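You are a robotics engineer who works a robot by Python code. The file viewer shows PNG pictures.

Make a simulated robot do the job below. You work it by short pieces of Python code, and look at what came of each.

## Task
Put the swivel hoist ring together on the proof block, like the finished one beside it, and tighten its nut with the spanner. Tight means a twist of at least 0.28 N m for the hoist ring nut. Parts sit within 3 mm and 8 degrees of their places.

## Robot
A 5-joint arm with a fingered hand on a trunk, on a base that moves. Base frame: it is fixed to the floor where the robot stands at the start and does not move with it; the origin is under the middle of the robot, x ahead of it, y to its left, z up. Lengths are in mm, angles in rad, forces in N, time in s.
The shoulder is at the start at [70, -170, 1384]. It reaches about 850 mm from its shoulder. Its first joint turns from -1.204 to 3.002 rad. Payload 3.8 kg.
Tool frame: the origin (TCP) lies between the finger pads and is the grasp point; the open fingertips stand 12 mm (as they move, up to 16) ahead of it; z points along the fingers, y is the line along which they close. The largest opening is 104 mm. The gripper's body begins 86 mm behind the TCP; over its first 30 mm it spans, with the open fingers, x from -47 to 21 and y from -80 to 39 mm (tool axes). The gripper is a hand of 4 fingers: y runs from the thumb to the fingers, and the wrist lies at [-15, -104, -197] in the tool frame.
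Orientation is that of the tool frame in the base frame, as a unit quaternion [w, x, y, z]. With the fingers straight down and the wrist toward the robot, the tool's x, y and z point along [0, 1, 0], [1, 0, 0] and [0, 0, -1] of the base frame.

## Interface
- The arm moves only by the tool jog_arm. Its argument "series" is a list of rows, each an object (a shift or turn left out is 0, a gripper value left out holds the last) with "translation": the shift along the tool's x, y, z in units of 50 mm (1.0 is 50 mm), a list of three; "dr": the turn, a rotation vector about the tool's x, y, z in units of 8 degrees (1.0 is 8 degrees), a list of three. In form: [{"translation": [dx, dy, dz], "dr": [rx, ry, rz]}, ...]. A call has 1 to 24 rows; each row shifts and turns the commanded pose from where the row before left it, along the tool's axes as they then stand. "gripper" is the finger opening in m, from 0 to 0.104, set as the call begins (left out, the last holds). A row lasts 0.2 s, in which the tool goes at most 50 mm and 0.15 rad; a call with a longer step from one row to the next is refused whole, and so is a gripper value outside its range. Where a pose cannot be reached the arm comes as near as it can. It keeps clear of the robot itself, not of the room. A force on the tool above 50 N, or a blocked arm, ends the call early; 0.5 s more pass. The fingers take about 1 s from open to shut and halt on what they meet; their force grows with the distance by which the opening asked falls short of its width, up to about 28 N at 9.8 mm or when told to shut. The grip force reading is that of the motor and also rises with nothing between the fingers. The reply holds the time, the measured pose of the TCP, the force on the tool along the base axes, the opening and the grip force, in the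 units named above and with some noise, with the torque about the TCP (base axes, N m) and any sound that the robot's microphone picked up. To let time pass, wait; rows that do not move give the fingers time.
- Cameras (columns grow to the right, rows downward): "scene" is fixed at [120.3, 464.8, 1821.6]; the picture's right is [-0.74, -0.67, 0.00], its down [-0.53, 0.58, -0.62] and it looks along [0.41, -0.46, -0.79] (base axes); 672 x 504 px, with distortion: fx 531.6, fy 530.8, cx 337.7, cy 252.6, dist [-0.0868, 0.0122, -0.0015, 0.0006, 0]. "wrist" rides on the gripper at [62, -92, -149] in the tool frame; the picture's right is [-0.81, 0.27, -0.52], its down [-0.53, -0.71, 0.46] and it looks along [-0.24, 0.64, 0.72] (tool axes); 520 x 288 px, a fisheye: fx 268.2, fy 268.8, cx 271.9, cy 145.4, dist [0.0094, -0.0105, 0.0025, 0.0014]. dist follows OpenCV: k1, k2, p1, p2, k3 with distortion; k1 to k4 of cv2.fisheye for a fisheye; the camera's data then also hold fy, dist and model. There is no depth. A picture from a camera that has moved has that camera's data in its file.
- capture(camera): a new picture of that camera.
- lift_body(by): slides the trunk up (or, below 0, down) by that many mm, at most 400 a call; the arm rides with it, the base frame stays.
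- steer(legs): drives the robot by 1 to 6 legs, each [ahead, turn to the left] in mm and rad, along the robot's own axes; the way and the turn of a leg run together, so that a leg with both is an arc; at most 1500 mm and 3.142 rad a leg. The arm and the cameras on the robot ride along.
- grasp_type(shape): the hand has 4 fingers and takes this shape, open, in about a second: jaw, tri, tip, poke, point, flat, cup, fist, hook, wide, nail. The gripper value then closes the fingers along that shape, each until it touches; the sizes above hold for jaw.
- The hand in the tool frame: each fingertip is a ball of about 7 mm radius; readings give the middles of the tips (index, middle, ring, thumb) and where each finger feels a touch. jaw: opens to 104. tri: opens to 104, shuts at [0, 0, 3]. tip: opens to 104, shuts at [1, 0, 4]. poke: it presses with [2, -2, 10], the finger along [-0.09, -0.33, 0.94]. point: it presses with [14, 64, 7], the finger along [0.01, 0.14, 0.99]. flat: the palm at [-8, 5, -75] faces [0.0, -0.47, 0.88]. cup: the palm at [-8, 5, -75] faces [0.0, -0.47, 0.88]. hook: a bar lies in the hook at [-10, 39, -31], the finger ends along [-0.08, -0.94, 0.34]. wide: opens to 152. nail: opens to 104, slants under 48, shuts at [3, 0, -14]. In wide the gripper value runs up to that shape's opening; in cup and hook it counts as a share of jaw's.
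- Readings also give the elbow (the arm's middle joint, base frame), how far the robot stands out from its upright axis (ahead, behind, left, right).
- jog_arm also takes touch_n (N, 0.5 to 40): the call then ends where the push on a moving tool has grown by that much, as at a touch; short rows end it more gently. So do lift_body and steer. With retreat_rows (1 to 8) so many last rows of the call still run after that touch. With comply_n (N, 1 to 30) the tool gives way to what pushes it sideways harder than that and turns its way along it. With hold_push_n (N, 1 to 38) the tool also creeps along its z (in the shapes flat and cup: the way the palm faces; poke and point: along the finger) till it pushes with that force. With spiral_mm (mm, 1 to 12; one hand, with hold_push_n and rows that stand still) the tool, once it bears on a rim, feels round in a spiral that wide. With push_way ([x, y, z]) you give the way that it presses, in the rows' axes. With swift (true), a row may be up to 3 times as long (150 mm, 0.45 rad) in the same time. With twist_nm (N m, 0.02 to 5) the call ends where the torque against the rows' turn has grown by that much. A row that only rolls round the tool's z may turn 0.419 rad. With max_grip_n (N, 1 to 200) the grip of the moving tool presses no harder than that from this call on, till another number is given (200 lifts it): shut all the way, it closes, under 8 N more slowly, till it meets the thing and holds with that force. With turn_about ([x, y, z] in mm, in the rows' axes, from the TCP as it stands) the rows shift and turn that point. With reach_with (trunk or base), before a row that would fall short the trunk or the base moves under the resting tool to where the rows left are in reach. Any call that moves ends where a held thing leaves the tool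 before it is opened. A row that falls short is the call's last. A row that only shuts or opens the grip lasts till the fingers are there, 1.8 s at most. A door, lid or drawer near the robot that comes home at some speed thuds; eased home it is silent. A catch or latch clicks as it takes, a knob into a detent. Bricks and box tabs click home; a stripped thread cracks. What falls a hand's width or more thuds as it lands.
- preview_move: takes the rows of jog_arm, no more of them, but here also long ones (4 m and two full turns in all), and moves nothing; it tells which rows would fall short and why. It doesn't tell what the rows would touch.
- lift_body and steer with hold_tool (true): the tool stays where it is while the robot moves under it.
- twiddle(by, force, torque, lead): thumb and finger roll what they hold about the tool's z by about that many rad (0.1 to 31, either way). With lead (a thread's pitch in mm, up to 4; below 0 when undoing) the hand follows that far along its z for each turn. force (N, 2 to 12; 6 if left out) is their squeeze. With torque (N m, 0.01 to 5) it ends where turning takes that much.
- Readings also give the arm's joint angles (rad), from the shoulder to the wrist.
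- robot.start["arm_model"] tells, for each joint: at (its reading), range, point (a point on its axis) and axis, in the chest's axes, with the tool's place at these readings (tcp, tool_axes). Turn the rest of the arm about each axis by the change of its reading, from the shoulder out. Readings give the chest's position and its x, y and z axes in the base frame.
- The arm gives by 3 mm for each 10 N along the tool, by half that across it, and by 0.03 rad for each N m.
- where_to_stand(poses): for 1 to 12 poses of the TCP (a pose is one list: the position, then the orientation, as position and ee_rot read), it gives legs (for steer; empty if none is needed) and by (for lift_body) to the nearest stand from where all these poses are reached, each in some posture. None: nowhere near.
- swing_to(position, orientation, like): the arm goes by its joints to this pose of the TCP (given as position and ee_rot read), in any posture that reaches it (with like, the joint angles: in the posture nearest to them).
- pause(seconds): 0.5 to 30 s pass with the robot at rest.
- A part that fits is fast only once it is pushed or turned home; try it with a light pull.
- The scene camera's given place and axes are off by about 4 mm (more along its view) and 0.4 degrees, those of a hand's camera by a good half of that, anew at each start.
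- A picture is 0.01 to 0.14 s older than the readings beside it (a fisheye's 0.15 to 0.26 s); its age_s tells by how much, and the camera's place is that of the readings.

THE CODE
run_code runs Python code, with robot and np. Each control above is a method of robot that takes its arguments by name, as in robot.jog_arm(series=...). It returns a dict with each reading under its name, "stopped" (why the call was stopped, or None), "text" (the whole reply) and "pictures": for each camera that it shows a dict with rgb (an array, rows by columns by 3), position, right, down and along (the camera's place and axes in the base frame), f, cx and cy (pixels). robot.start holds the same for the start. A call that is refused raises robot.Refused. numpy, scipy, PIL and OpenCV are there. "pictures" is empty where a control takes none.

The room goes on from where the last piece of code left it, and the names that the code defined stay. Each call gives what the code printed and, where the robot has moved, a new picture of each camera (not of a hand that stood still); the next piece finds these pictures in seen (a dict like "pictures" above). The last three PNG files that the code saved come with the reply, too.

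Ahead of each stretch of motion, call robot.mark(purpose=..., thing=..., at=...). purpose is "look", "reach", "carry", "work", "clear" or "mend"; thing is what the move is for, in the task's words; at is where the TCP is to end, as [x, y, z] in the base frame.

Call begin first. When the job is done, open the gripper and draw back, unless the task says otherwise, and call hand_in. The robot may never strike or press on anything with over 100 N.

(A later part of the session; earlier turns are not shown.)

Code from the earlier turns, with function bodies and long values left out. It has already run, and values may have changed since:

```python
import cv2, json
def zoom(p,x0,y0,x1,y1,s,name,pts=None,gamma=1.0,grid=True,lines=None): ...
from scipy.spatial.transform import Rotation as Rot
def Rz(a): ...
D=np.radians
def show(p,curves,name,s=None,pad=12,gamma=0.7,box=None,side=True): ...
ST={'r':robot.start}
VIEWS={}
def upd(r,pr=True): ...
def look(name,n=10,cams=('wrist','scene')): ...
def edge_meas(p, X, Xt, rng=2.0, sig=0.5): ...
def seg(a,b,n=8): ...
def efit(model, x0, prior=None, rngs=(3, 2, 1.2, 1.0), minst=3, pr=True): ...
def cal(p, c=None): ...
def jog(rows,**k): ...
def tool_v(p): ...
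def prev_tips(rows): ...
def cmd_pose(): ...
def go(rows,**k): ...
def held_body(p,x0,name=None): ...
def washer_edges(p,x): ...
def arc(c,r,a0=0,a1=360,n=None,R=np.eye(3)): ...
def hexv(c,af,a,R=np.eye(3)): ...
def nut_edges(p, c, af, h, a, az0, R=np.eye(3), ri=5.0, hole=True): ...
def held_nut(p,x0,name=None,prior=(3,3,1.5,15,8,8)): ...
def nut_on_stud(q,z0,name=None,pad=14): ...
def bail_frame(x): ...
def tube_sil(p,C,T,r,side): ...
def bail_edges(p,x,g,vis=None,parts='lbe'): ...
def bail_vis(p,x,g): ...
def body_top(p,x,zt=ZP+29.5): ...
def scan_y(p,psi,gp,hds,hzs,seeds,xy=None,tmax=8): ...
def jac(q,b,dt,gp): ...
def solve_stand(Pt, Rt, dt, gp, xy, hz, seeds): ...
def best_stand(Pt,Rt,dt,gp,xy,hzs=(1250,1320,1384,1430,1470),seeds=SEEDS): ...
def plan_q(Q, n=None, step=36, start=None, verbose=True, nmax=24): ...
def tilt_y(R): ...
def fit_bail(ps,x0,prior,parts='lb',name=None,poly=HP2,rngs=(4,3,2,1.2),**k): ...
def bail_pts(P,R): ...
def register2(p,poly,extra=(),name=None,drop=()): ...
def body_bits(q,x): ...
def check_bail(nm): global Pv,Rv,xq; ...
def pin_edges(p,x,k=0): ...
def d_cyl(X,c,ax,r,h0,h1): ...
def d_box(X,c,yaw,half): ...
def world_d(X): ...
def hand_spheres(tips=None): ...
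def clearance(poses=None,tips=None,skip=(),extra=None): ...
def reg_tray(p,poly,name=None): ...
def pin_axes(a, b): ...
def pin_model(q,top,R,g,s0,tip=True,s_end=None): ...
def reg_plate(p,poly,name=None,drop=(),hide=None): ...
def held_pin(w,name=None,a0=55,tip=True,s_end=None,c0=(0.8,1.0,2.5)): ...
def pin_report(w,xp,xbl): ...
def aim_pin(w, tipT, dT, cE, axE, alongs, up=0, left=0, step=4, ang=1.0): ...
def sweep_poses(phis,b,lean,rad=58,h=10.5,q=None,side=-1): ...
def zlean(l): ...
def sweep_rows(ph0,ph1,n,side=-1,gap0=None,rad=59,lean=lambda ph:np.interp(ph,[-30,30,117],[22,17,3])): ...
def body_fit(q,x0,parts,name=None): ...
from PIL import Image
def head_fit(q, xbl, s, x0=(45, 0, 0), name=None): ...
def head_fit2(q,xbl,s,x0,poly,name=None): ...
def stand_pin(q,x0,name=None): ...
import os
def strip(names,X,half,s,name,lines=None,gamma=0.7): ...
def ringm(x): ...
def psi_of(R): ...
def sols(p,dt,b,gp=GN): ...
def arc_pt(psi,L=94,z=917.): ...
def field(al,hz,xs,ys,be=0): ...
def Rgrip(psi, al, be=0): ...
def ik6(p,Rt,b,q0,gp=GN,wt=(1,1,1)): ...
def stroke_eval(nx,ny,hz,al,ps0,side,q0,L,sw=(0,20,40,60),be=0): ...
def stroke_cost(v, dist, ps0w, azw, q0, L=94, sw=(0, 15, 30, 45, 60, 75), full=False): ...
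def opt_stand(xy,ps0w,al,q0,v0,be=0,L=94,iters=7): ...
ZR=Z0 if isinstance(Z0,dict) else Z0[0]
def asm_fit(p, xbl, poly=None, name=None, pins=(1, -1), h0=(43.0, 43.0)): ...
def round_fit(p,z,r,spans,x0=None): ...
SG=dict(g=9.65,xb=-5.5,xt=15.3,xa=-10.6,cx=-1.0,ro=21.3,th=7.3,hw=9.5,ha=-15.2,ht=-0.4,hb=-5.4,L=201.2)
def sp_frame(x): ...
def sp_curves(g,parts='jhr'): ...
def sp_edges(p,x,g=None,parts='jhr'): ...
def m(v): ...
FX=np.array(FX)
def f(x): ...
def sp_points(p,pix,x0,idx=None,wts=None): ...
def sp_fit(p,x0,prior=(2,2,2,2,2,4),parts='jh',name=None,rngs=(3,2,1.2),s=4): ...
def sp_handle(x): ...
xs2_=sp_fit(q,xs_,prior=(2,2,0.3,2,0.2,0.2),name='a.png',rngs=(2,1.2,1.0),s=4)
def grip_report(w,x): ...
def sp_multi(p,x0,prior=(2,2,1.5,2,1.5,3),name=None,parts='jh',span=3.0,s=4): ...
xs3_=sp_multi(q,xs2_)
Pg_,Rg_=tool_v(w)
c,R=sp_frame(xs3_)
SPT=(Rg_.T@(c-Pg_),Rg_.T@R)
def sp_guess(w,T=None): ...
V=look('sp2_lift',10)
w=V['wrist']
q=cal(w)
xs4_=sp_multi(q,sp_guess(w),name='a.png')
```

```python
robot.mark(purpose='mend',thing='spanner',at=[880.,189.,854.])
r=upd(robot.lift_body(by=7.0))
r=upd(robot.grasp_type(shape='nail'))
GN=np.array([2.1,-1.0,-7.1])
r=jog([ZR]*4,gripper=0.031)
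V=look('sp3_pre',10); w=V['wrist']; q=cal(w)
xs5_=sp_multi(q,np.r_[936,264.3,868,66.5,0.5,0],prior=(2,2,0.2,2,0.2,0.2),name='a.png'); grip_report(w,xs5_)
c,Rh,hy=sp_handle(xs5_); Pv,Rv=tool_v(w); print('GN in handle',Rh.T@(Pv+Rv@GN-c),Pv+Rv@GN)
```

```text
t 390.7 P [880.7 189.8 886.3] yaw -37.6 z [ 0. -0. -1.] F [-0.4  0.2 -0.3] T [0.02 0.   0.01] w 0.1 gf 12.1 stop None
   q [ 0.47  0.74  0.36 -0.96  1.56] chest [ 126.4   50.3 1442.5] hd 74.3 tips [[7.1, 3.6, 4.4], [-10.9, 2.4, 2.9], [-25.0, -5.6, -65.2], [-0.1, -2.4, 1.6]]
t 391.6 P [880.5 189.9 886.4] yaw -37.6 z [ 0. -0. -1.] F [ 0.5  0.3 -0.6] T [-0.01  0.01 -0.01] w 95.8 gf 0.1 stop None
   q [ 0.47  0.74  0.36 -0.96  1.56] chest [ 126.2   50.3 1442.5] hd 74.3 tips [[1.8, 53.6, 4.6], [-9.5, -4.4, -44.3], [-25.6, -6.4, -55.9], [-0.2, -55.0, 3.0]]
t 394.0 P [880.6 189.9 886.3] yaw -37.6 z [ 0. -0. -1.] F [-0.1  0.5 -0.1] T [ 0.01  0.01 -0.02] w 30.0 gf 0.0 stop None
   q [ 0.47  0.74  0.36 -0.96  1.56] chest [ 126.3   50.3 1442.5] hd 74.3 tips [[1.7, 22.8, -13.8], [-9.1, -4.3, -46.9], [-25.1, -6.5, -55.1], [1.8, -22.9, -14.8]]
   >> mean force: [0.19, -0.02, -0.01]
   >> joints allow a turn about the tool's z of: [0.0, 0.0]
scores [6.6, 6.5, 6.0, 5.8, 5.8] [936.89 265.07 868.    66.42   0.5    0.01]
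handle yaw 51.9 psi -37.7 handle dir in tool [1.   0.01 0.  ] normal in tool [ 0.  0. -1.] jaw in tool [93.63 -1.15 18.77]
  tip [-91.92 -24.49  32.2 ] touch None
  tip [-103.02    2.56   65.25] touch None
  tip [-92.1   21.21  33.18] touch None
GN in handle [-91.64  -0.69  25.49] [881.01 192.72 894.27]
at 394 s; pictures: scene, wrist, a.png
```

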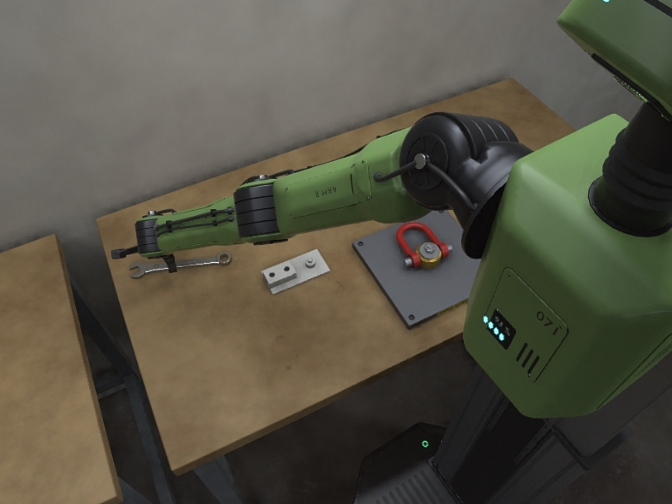

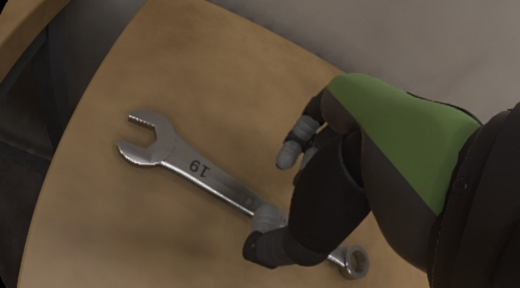

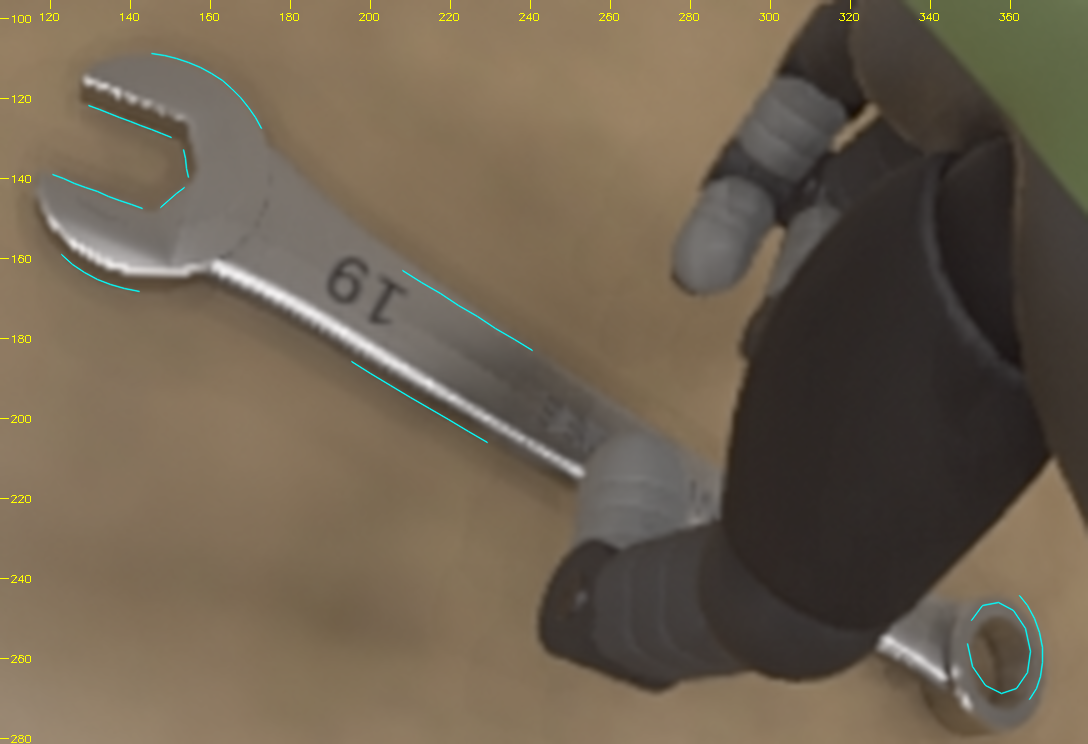

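```python
r=upd(robot.lift_body(by=-36.0,touch_n=2.5))
assert 851<r['position'][2]<856.5
r=jog([ZR]*6,gripper=0.0,max_grip_n=6,hold_push_n=3)
V=look('sp3_grip',10); w=V['wrist']; q=cal(w)
xs6_=sp_multi(q,xs5_,prior=(2,2,0.5,2,0.5,2),name='a.png'); grip_report(w,xs6_)
Pg_,Rg_=tool_v(w); c,R=sp_frame(xs6_); SPT=(Rg_.T@(c-Pg_),Rg_.T@R)
```

```text
t 396.9 P [882.  189.6 852.6] yaw -37.8 z [ 0.  0. -1.] F [-0.5  0.5  1.5] T [-0.01  0.    0.03] w 31.2 gf 0.0 stop the force on the tool changed by as much as was asked; the commanded pose is now the measured one
   q [ 0.47  0.74  0.35 -0.95  1.56] chest [ 125.8   50.7 1408.5] hd 74.3 tips [[1.5, 21.9, -14.4], [-9.1, -4.3, -46.9], [-25.1, -6.5, -55.1], [1.8, -22.9, -14.8]]
   >> touch: [[6.5, 18.5, -6.4], -, -, -]
   >> stopped: the force on the tool changed by as much as was asked; the commanded pose is now the measured one
t 399.7 P [880.7 189.7 853.2] yaw -37.6 z [ 0. -0. -1.] F [-1.6 -0.3  2.8] T [-0.01 -0.02  0.  ] w 13.8 gf 6.1 stop None
   q [ 0.47  0.74  0.35 -0.95  1.56] chest [ 124.6   50.7 1409.5] hd 74.3 tips [[3.4, 11.8, -12.6], [-9.0, -3.2, -57.3], [-25.6, -4.9, -64.9], [3.1, -15.7, -14.7]]
   >> mean force: [-1.66, 0.22, 4.36]
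   >> touch: [[4.0, 8.7, -12.2], -, -, [2.8, -10.9, -13.1]]
   >> joints allow a turn about the tool's z of: [0.0, 0.0]
scores [6.7, 6.7, 6.7, 5.6, 4.0] [936.26 264.94 867.84  66.53   0.46   0.52]
handle yaw 52.0 psi -37.7 handle dir in tool [1.   0.01 0.01] normal in tool [ 0.01  0.01 -1.  ] jaw in tool [ 93.72  -1.45 -14.71]
  tip [-90.22 -13.76  -3.  ] touch [-89.63 -10.66  -3.42]
  tip [-103.19    1.48   41.45] touch None
  tip [-90.69  13.75  -1.1 ] touch [-90.95   8.94  -2.67]
at 400 s; pictures: scene, wrist, a.png
```

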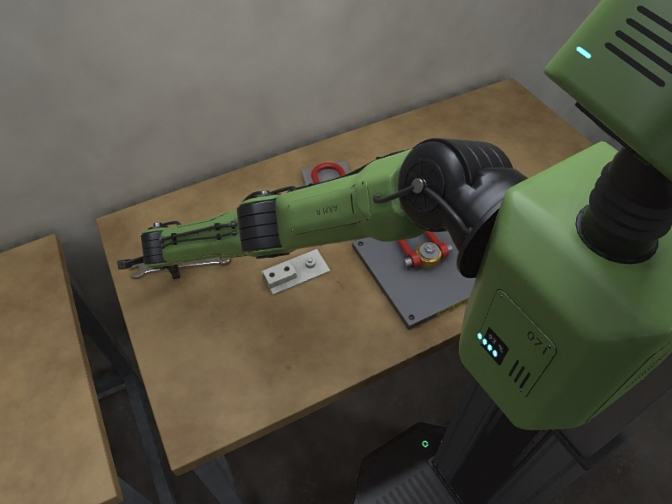

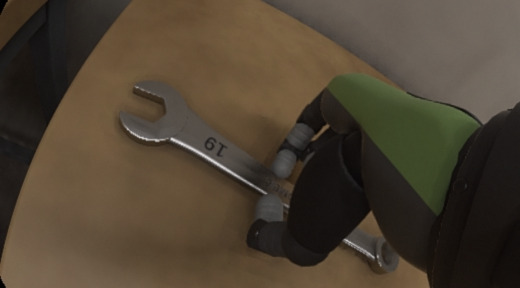

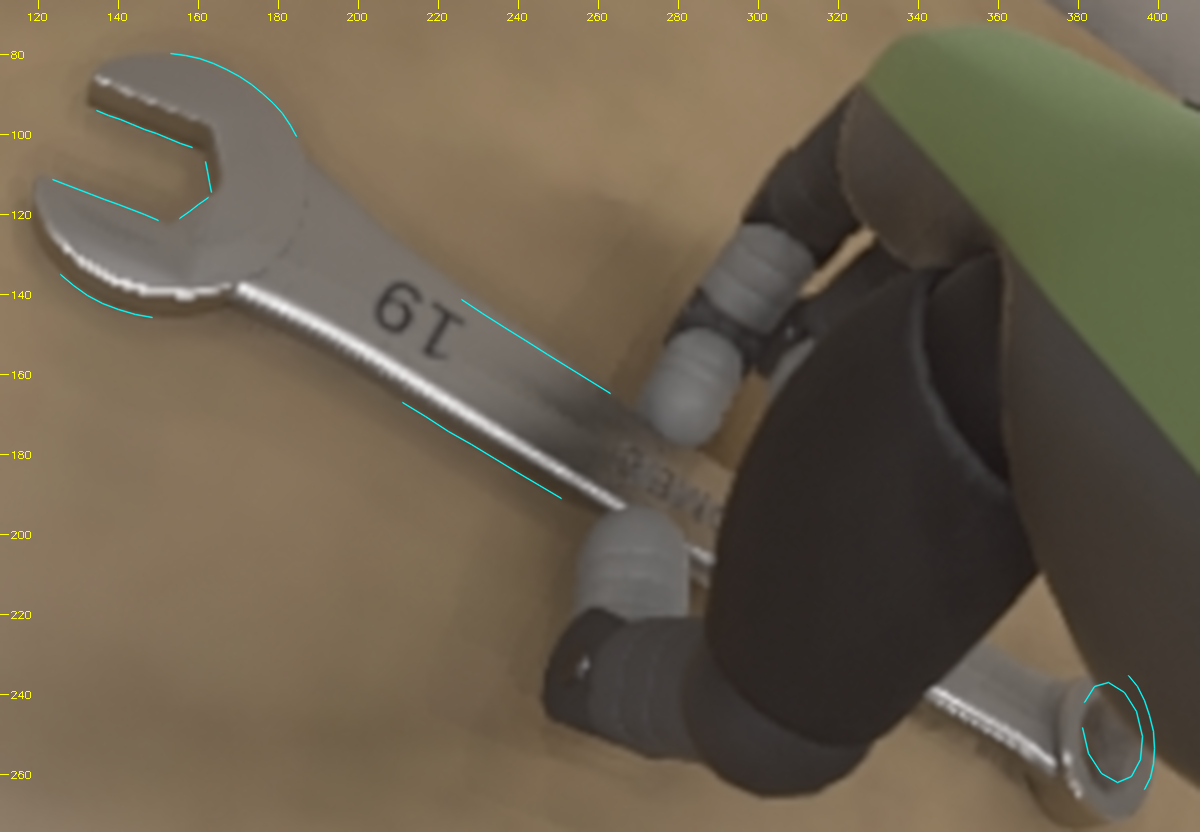

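```python
robot.mark(purpose='carry',thing='spanner',at=[440.,-283.,910.])
r=upd(robot.lift_body(by=9.0))
upd(robot.pause(seconds=1.0))
V=look('sp3_lift',10); w=V['wrist']; q=cal(w)
xs7_=sp_multi(q,sp_guess(w),name='a.png'); grip_report(w,xs7_)
```

```text
t 400.5 P [880.1 189.6 860.7] yaw -37.5 z [-0. -0. -1.] F [-0.1 -0.5 -0.6] T [ 0.01  0.02 -0.01] w 14.3 gf 5.8 stop None
   q [ 0.47  0.74  0.35 -0.95  1.56] chest [ 125.5   50.6 1417.6] hd 74.3 tips [[3.8, 12.9, -14.1], [-9.0, -3.2, -57.3], [-25.6, -4.2, -65.4], [2.4, -16.3, -15.4]]
   >> touch: [[3.0, 7.7, -11.9], -, -, [0.1, -10.9, -7.8]]
t 401.5 P [881.2 189.  861.7] yaw -37.5 z [ 0. -0. -1.] F [-0.2 -0.1 -1.4] T [ 0.01 -0.04  0.02] w 14.2 gf 5.9 stop None
   q [ 0.47  0.74  0.35 -0.95  1.56] chest [ 125.9   50.7 1417.6] hd 74.3 tips [[3.2, 12.8, -13.7], [-9.0, -3.2, -57.3], [-25.6, -4.2, -65.4], [2.4, -16.3, -15.4]]
   >> mean force: [-0.07, 0.13, -1.71]
   >> touch: [[2.0, 7.6, -11.6], -, -, [-1.2, -10.8, -7.6]]
scores [2.7, 2.7, 2.6, 2.4, 2.3] [937.97 266.17 875.14  66.2    0.55   6.09]
handle yaw 51.8 psi -37.7 handle dir in tool [1.   0.01 0.03] normal in tool [ 0.03  0.1  -0.99] jaw in tool [ 95.86  -1.82 -14.6 ]
  tip [-92.43 -15.83  -2.34] touch [-93.61 -10.88  -4.99]
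  tip [-106.21    4.33   39.01] touch None
  tip [-93.57  13.28  -3.62] touch [-96.86   6.98 -10.93]
at 402 s; pictures: scene, wrist, a.png
```

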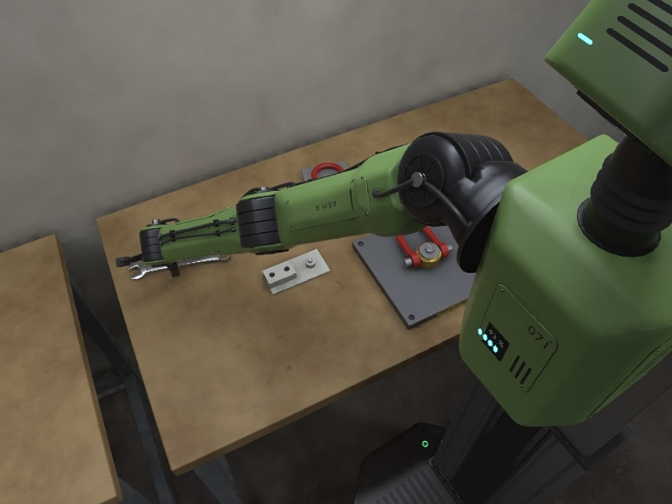

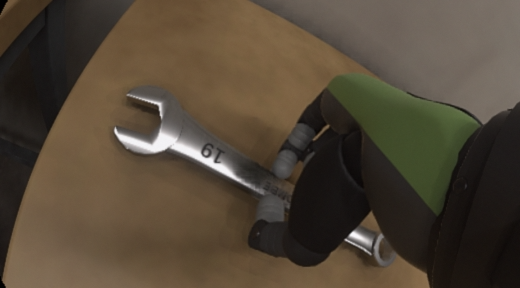

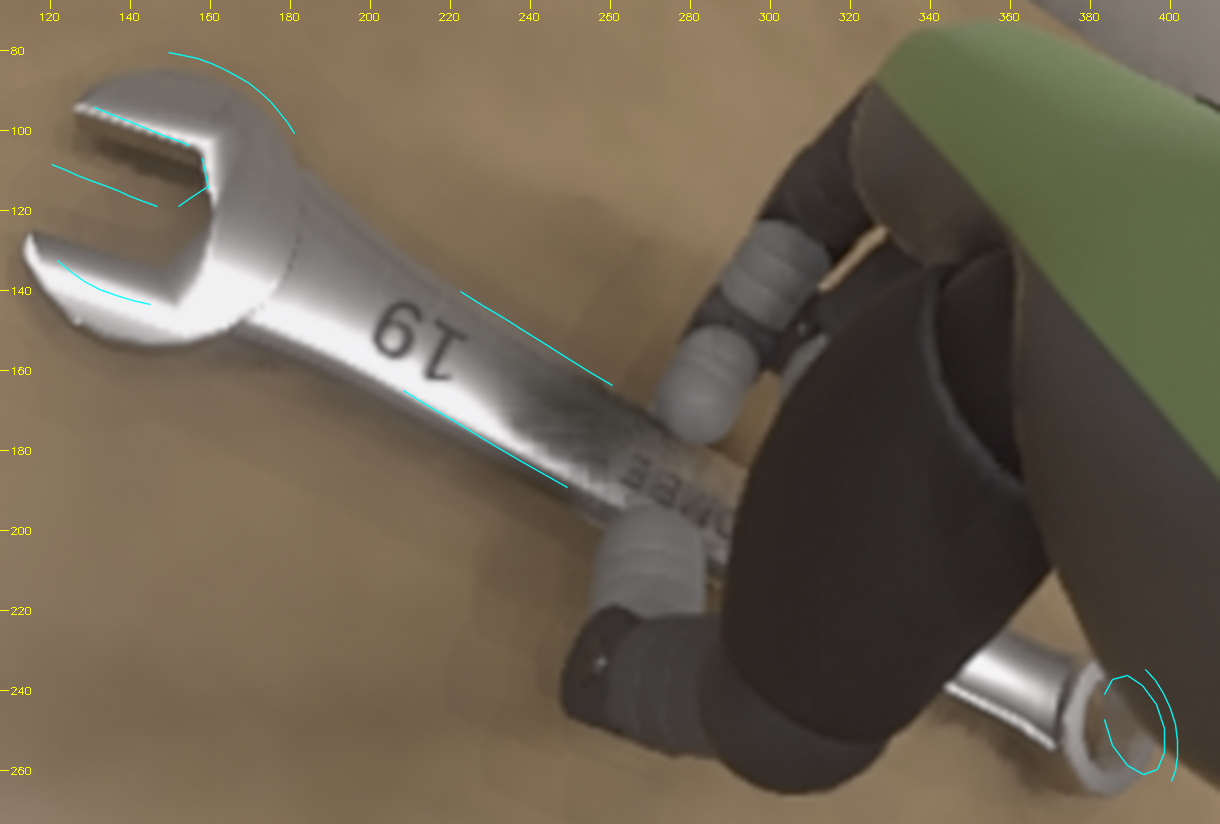

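```python
zoom(w,105,78,235,170,9,'z.png',gamma=0.7)
xs7_=sp_points(q,[(151.5,143.5),(127,94),(160,104.5),(208,148),(217,155),(386,249)],sp_guess(w)+[0,0,-3,0,0,-15],wts=[1,1,1,1,1,0.5])
xs7_=sp_fit(q,xs7_,prior=(2,2,2,2,1.5,3),name='a.png',rngs=(1.5,1.2,1.0)); grip_report(w,xs7_)
c,R=sp_frame(xs7_); Rh=R@Rz(D(SG['ha'])); print('jaw low',c+R@[-2,21.8,-7.4],'ring low',c+Rh@[-201.2,15,-9.4])
```

```text
pts [931.41 266.23 869.95  66.73   9.74 -35.77] 6.5
fit [932.37 266.66 870.48  66.19   9.79 -34.01] rms 0.38 px n 37
handle yaw 54.2 psi -37.7 handle dir in tool [ 1.   -0.03  0.02] normal in tool [ 0.   -0.58 -0.82] jaw in tool [92.84 -6.55 -9.94]
  tip [-90.29 -14.35  -8.11] touch [-91.27  -8.84  -6.83]
  tip [-102.98  -25.9    36.74] touch None
  tip [-90.17   8.46  10.05] touch [-93.77   8.61   0.51]
jaw low [917.57 267.64 852.76] ring low [808.93 107.17 859.52]
at 402 s; pictures: z.png, a.png
```

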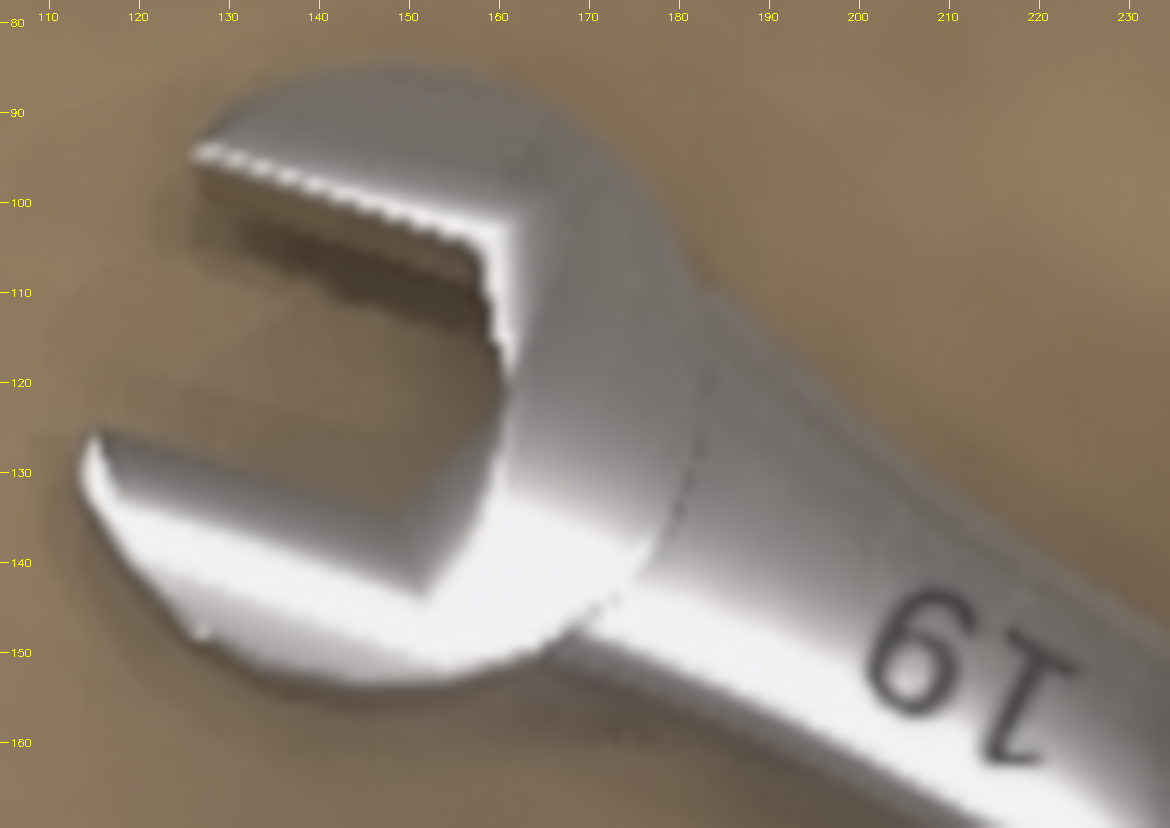

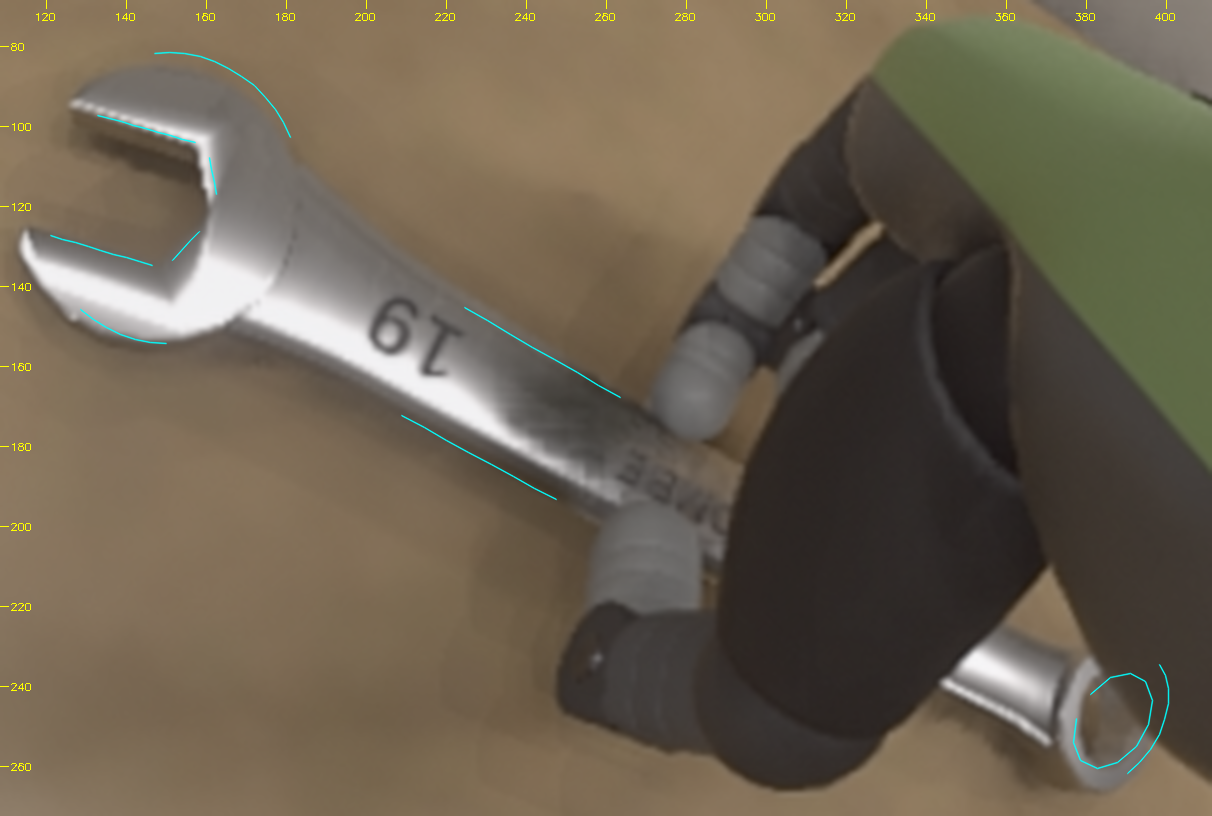

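```python
FX=np.vstack([FX[:6],[15.3,9.74,0]])
xs7_=sp_points(q,[(148.5,135),(127,94),(158.5,104.5),(208,148),(217,155),(386,249),(115.5,125)],sp_guess(w)+[0,0,-3,0,0,-15],wts=[1,1,1,1,1,0.5,0.7])
xs7_=sp_fit(q,xs7_,prior=(2,2,2,2,1.5,3),name='a.png',rngs=(1.5,1.2,1.0)); grip_report(w,xs7_)
c,R=sp_frame(xs7_); Rh=R@Rz(D(SG['ha'])); print('jaw low',c+R@[-2,21.8,-7.4],'ring low',c+Rh@[-201.2,15,-9.4],'pinch',c+Rh@[-91,0,-3])
```

```text
pts [931.92 267.17 871.9   68.12   5.76 -19.39] 2.0
fit [932.57 267.03 871.06  68.98   5.62 -19.01] rms 0.28 px n 30
handle yaw 55.3 psi -37.7 handle dir in tool [ 1.   -0.05  0.01] normal in tool [-0.01 -0.34 -0.94] jaw in tool [ 93.24  -6.62 -10.52]
  tip [-90.95 -14.63  -2.89] touch [-91.86  -8.97  -3.1 ]
  tip [-102.77  -13.7    43.64] touch None
  tip [-90.27  12.18   8.55] touch [-94.07   9.84  -0.62]
jaw low [914.37 270.41 857.23] ring low [808.89 107.73 859.89] pinch [881.56 191.62 869.48]
at 402 s; pictures: a.png
```

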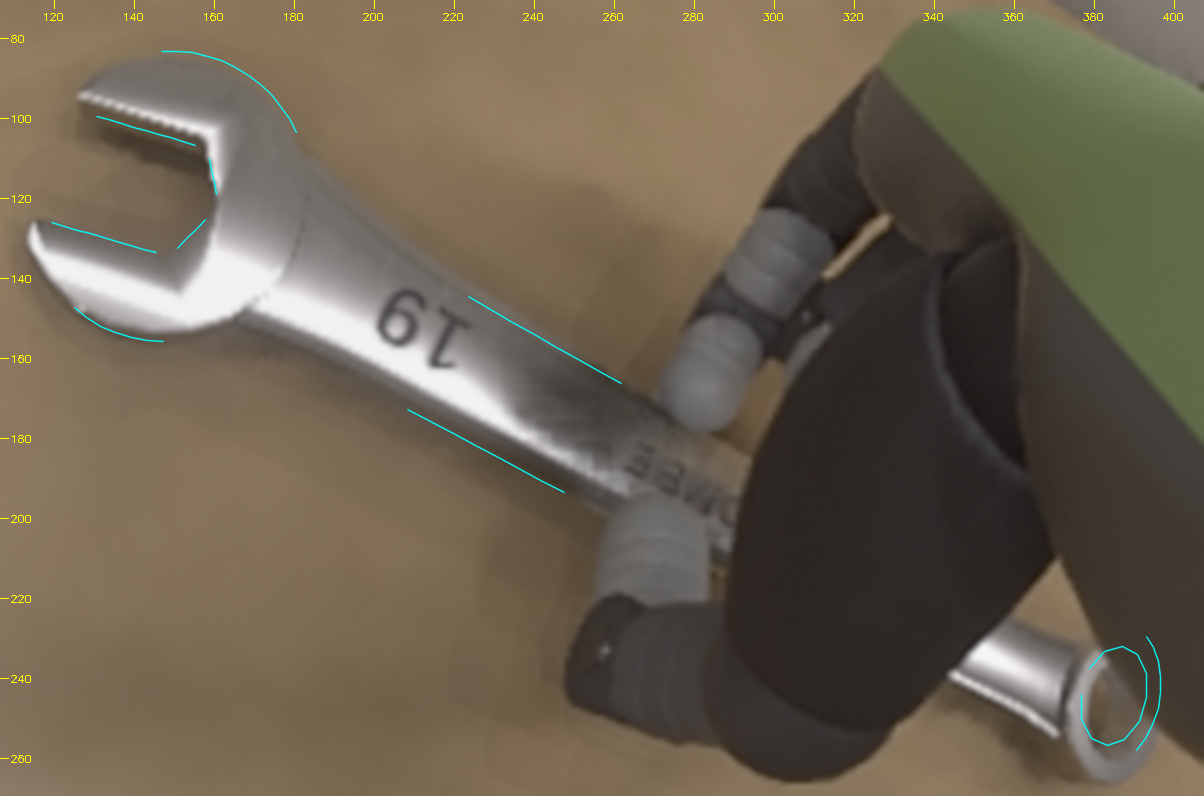

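```python
wL1=w; Pg_,Rg_=tool_v(w); c,R=sp_frame(xs7_); SPT=(Rg_.T@(c-Pg_),Rg_.T@R)
r=upd(robot.lift_body(by=10.0))
upd(robot.pause(seconds=1.0))
V=look('sp3_lift2',10); w=V['wrist']; q=cal(w)
zoom(wL1,105,70,410,280,2.5,'_a.png',gamma=0.7); zoom(w,105,70,410,280,2.5,'_b.png',gamma=0.7)
Image.fromarray(np.hstack([np.array(Image.open('_a.png')),np.array(Image.open('_b.png'))])).save('z.png'); os.remove('_a.png'); os.remove('_b.png')
```

```text
t 402.4 P [882.1 188.8 871.2] yaw -37.5 z [-0. -0. -1.] F [ 0.2  1.3 -0.7] T [ 0.02 -0.01 -0.01] w 14.2 gf 5.9 stop None
   q [ 0.47  0.74  0.36 -0.96  1.56] chest [ 126.1   50.9 1427.5] hd 74.3 tips [[3.2, 12.8, -13.7], [-9.0, -3.2, -57.3], [-25.6, -4.2, -65.4], [2.4, -16.3, -15.4]]
   >> touch: [[1.8, 7.4, -12.4], -, -, [-1.7, -10.7, -6.5]]
t 403.4 P [882.2 188.8 871.6] yaw -37.5 z [ 0.   -0.01 -1.  ] F [-0.1 -0.3 -1. ] T [ 0.01  0.   -0.02] w 14.2 gf 5.6 stop None
   q [ 0.47  0.74  0.36 -0.96  1.56] chest [ 125.9   50.9 1427.5] hd 74.3 tips [[3.2, 12.8, -13.7], [-9.0, -3.2, -57.3], [-25.6, -4.2, -65.4], [2.4, -16.3, -15.4]]
   >> mean force: [-0.19, -0.11, -1.67]
   >> touch: [[2.1, 7.0, -11.0], -, -, [-0.3, -11.2, -7.1]]
at 403 s; pictures: scene, wrist, z.png
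```

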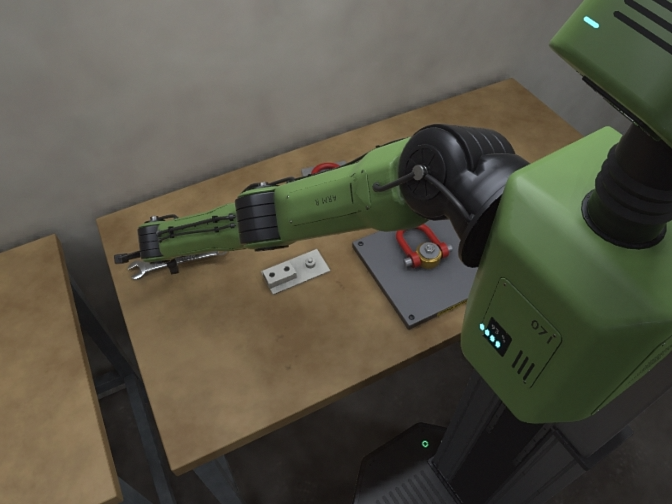

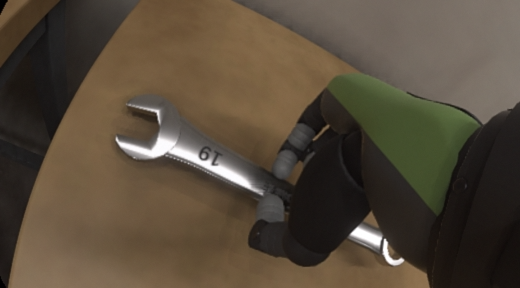

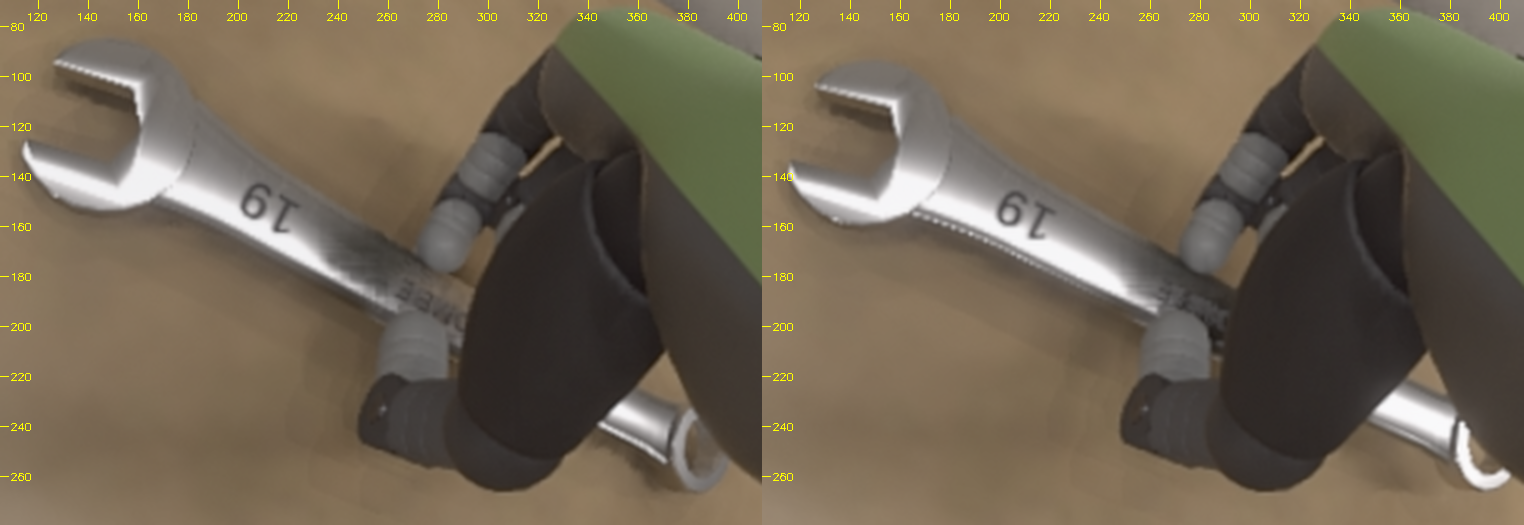

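```python
wL2=w
r=jog([ZR]*2,gripper=0.0,max_grip_n=9.5)
V=look('sp3_f9',6); wL3=V['wrist']
r=upd(robot.lift_body(by=6.0))
upd(robot.pause(seconds=1.5))
V=look('sp3_lift3',10); w=V['wrist']; q=cal(w)
ims=[]
for p in (wL2,wL3,w):
    zoom(p,105,70,420,280,1.7,'_a.png',gamma=0.7); ims.append(np.array(Image.open('_a.png')))
Image.fromarray(np.hstack(ims)).save('z.png'); os.remove('_a.png')
```

```text
t 404.2 P [882.2 188.8 871.6] yaw -37.5 z [ 0.   -0.01 -1.  ] F [-0.7  0.3 -0.9] T [0.01 0.   0.  ] w 10.7 gf 9.5 stop None
   q [ 0.47  0.74  0.36 -0.95  1.56] chest [ 125.9   50.9 1427.5] hd 74.3 tips [[2.7, 11.9, -13.2], [-9.0, -3.2, -57.3], [-25.6, -4.2, -65.4], [1.5, -15.9, -14.2]]
   >> mean force: [0.0, 0.1, -1.69]
   >> touch: [[2.1, 7.9, -11.6], -, -, [-0.4, -10.6, -6.1]]
   >> joints allow a turn about the tool's z of: [0.0, 0.0]
t 405.0 P [880.7 190.5 878. ] yaw -37.5 z [ 0.  0. -1.] F [ 0.1  0.2 -1.1] T [0.   0.04 0.  ] w 10.7 gf 9.4 stop None
   q [ 0.47  0.74  0.34 -0.94  1.56] chest [ 126.6   51.9 1435.3] hd 74.3 tips [[2.7, 11.9, -13.2], [-9.0, -3.2, -57.3], [-25.6, -4.2, -65.4], [1.5, -15.9, -14.2]]
   >> touch: [[3.2, 8.1, -11.4], -, -, [0.2, -11.1, -5.6]]
t 406.5 P [880.8 190.2 878.2] yaw -37.5 z [ 0.  0. -1.] F [ 0.2 -0.3 -0.9] T [-0.04 -0.01  0.  ] w 10.7 gf 10.0 stop None
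   q [ 0.47  0.74  0.34 -0.94  1.56] chest [ 126.5   52.  1435.2] hd 74.3 tips [[2.7, 11.9, -13.2], [-9.0, -3.2, -57.3], [-25.6, -4.2, -65.4], [1.5, -15.9, -14.2]]
   >> mean force: [0.34, 0.03, -1.82]
   >> touch: [[3.2, 7.9, -12.4], -, -, [0.2, -10.8, -6.2]]
at 407 s; pictures: scene, wrist, z.png
```

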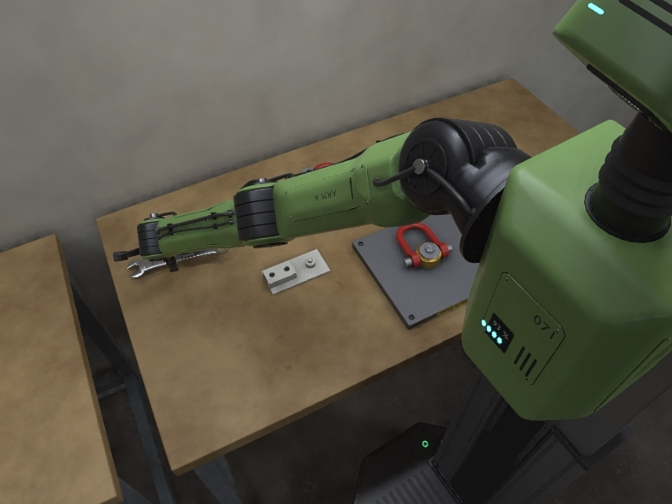

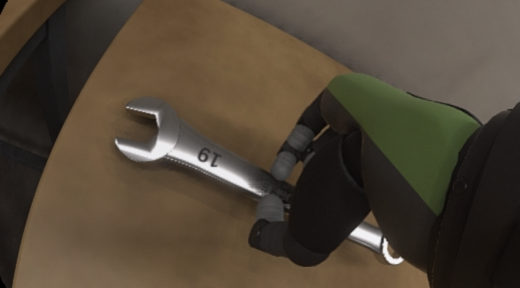

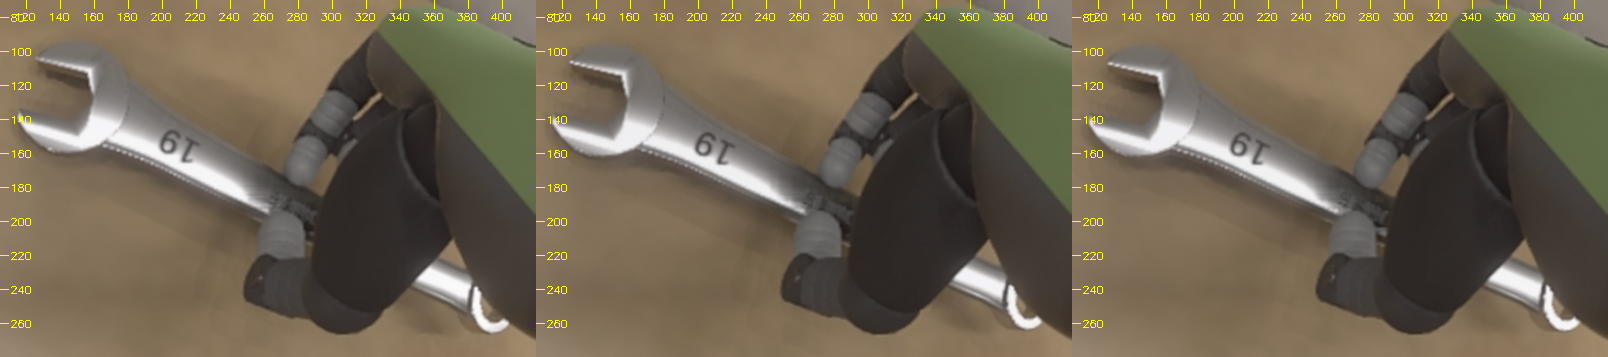

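```python
wL4=w
upd(robot.pause(seconds=3.0))
V=look('sp3_lift4',12); w=V['wrist']; q=cal(w)
def shift(a,b,box):
    x0,y0,x1,y1=box; g=lambda p:cv2.GaussianBlur(p['f32'].mean(2)[y0:y1,x0:x1].astype(np.float32),(0,0),0.8)
    M=np.eye(2,3,dtype=np.float32); cc,M=cv2.findTransformECC(g(a),g(b),M,cv2.MOTION_TRANSLATION,(3,100,1e-6),None,1); return M[:,2].round(2),round(cc,3)
for a,b in ((wL2,wL3),(wL3,wL4),(wL4,w)): print(shift(a,b,(110,92,185,168)),shift(a,b,(192,143,228,172)),shift(a,b,(350,228,408,268)))
zoom(w,105,85,235,177,9,'z.png',gamma=0.7)
```

```text
t 409.5 P [880.8 190.3 878.1] yaw -37.5 z [ 0.  0. -1.] F [-0.4  0.8 -1.4] T [ 0.01  0.03 -0.01] w 10.7 gf 9.8 stop None
   q [ 0.47  0.74  0.34 -0.94  1.56] chest [ 126.5   52.  1435.2] hd 74.3 tips [[2.7, 11.9, -13.2], [-9.0, -3.2, -57.3], [-25.6, -4.2, -65.4], [1.5, -15.9, -14.2]]
   >> mean force: [-0.04, 0.02, -1.81]
   >> touch: [[3.2, 7.5, -12.1], -, -, [-0.1, -11.0, -6.2]]
(array([-0.92,  2.21], dtype=float32), 0.996) (array([-0.38,  1.39], dtype=float32), 0.966) (array([-0.44, -1.26], dtype=float32), 0.977)
(array([-0.04,  0.11], dtype=float32), 0.996) (array([-0.5 ,  0.06], dtype=float32), 0.999) (array([0.34, 0.6 ], dtype=float32), 0.993)
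(array([-0.  ,  0.01], dtype=float32), 1.0) (array([-0.01,  0.01], dtype=float32), 1.0) (array([0.02, 0.01], dtype=float32), 1.0)
at 410 s; pictures: scene, wrist, z.png
```

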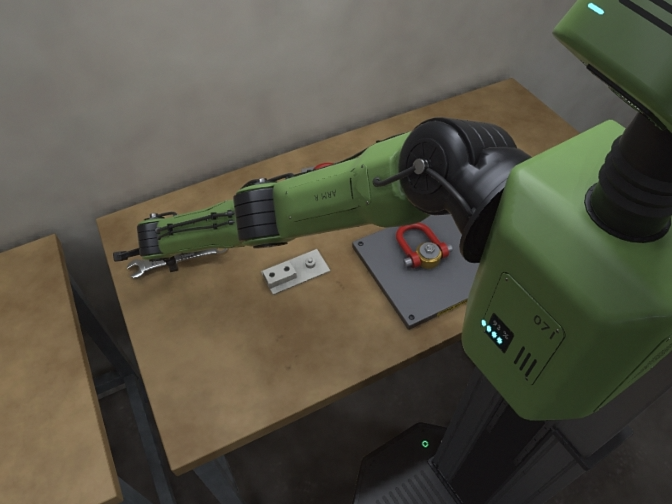

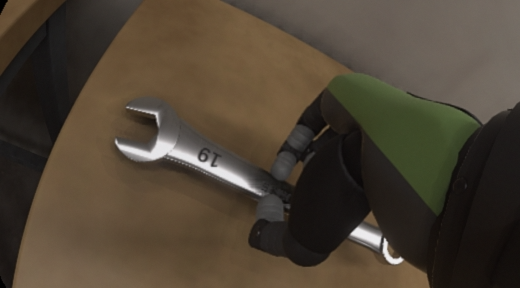

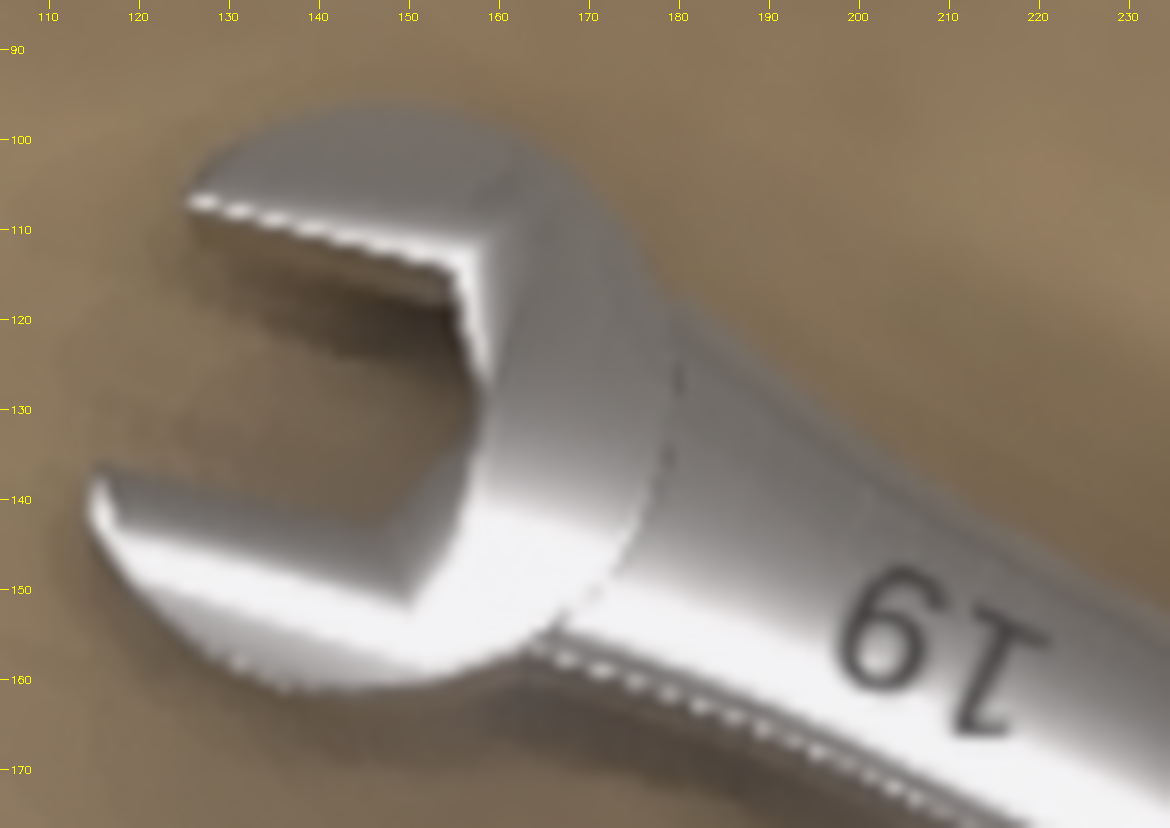

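```python
def sp_curves(g,parts='jhr'):
    o=[]; P=lambda a,b,z:np.array([a,b,z]); th=g['th']
    if 'j' in parts:
        o+=[seg(P(g['xb']+2,g['g'],-0.3),P(g['xt']-2,g['g'],-0.3),9), seg(P(g['xb']+2,-g['g'],-th+0.3),P(g['xt']-2,-g['g'],-th+0.3),9),
            seg(P(g['xb']-0.8,g['g']-1.5,-0.3),P(g['xa']+1.6,3.0,-0.3),4), seg(P(g['xb']-0.8,-g['g']+1.5,-th+0.3),P(g['xa']+1.6,-3.0,-th+0.3),4),
            arc(P(g['cx'],0,-0.3),g['ro'],-140,-70,n=12), arc(P(g['cx'],0,-th+0.3),g['ro'],65,105,n=7)]
    if 't' in parts:   # top-face edges only
        o+=[seg(P(g['xb']+2,g['g'],-0.3),P(g['xt']-2,g['g'],-0.3),9), seg(P(g['xb']+2,-g['g'],-0.7),P(g['xt']-2,-g['g'],-0.7),9),
            seg(P(g['xb']-0.8,g['g']-1.5,-0.3),P(g['xa']+1.6,3.0,-0.3),4), seg(P(g['xb']-0.8,-g['g']+1.5,-0.7),P(g['xa']+1.6,-3.0,-0.7),4),
            arc(P(g['cx'],0,-0.3),g['ro'],-140,-70,n=12), arc(P(g['cx'],0,-0.7),g['ro'],65,125,n=10)]
    Rh=Rz(D(g['ha']))
    if 'h' in parts:
        o+=[seg(Rh@P(-50,-g['hw'],g['ht']-0.8),Rh@P(-78,-g['hw'],g['ht']-0.8),8), seg(Rh@P(-50,g['hw'],g['hb']+0.8),Rh@P(-78,g['hw'],g['hb']+0.8),8)]
    if 'k' in parts:
        o+=[seg(Rh@P(-155,-g['hw'],g['ht']-0.8),Rh@P(-172,-g['hw'],g['ht']-0.8),5), seg(Rh@P(-150,g['hw'],g['hb']+0.8),Rh@P(-175,g['hw'],g['hb']+0.8),6)]
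    if 'r' in parts:
        c=Rh@P(-g['L'],0,0); o+=[arc(c+[0,0,1.9],15.0,130,240,n=9), arc(c+[0,0,1.9],10.5,0,360,n=12)]
    if 'q' in parts:
        c=Rh@P(-g['L'],0,0); o+=[arc(c+[0,0,1.7],15.0,-20,130,n=12), arc(c+[0,0,1.7],10.7,-20,130,n=10)]
    return o
# feature points of the print, taken from the level view with the best resolution
wG=VIEWS['sp3_grip']['wrist']; qG=cal(wG); zoom(wG,195,125,240,170,16,'_a.png',gamma=0.7); zoom(w,188,135,233,180,16,'_b.png',gamma=0.7)
Image.fromarray(np.hstack([np.array(Image.open('_a.png')),np.array(Image.open('_b.png'))])).save('z.png')
show(qG,[X for X,_ in sp_edges(qG,xs6_,None,'thkq')],'_a.png',side=False,s=7,box=(335,215,415,280)); zoom(w,335,215,415,280,7,'_b.png',gamma=0.7)
Image.fromarray(np.hstack([np.array(Image.open('_a.png')),np.array(Image.open('_b.png'))])).save('z2.png'); os.remove('_a.png'); os.remove('_b.png')
```

```text
at 410 s; pictures: z.png, z2.png
```

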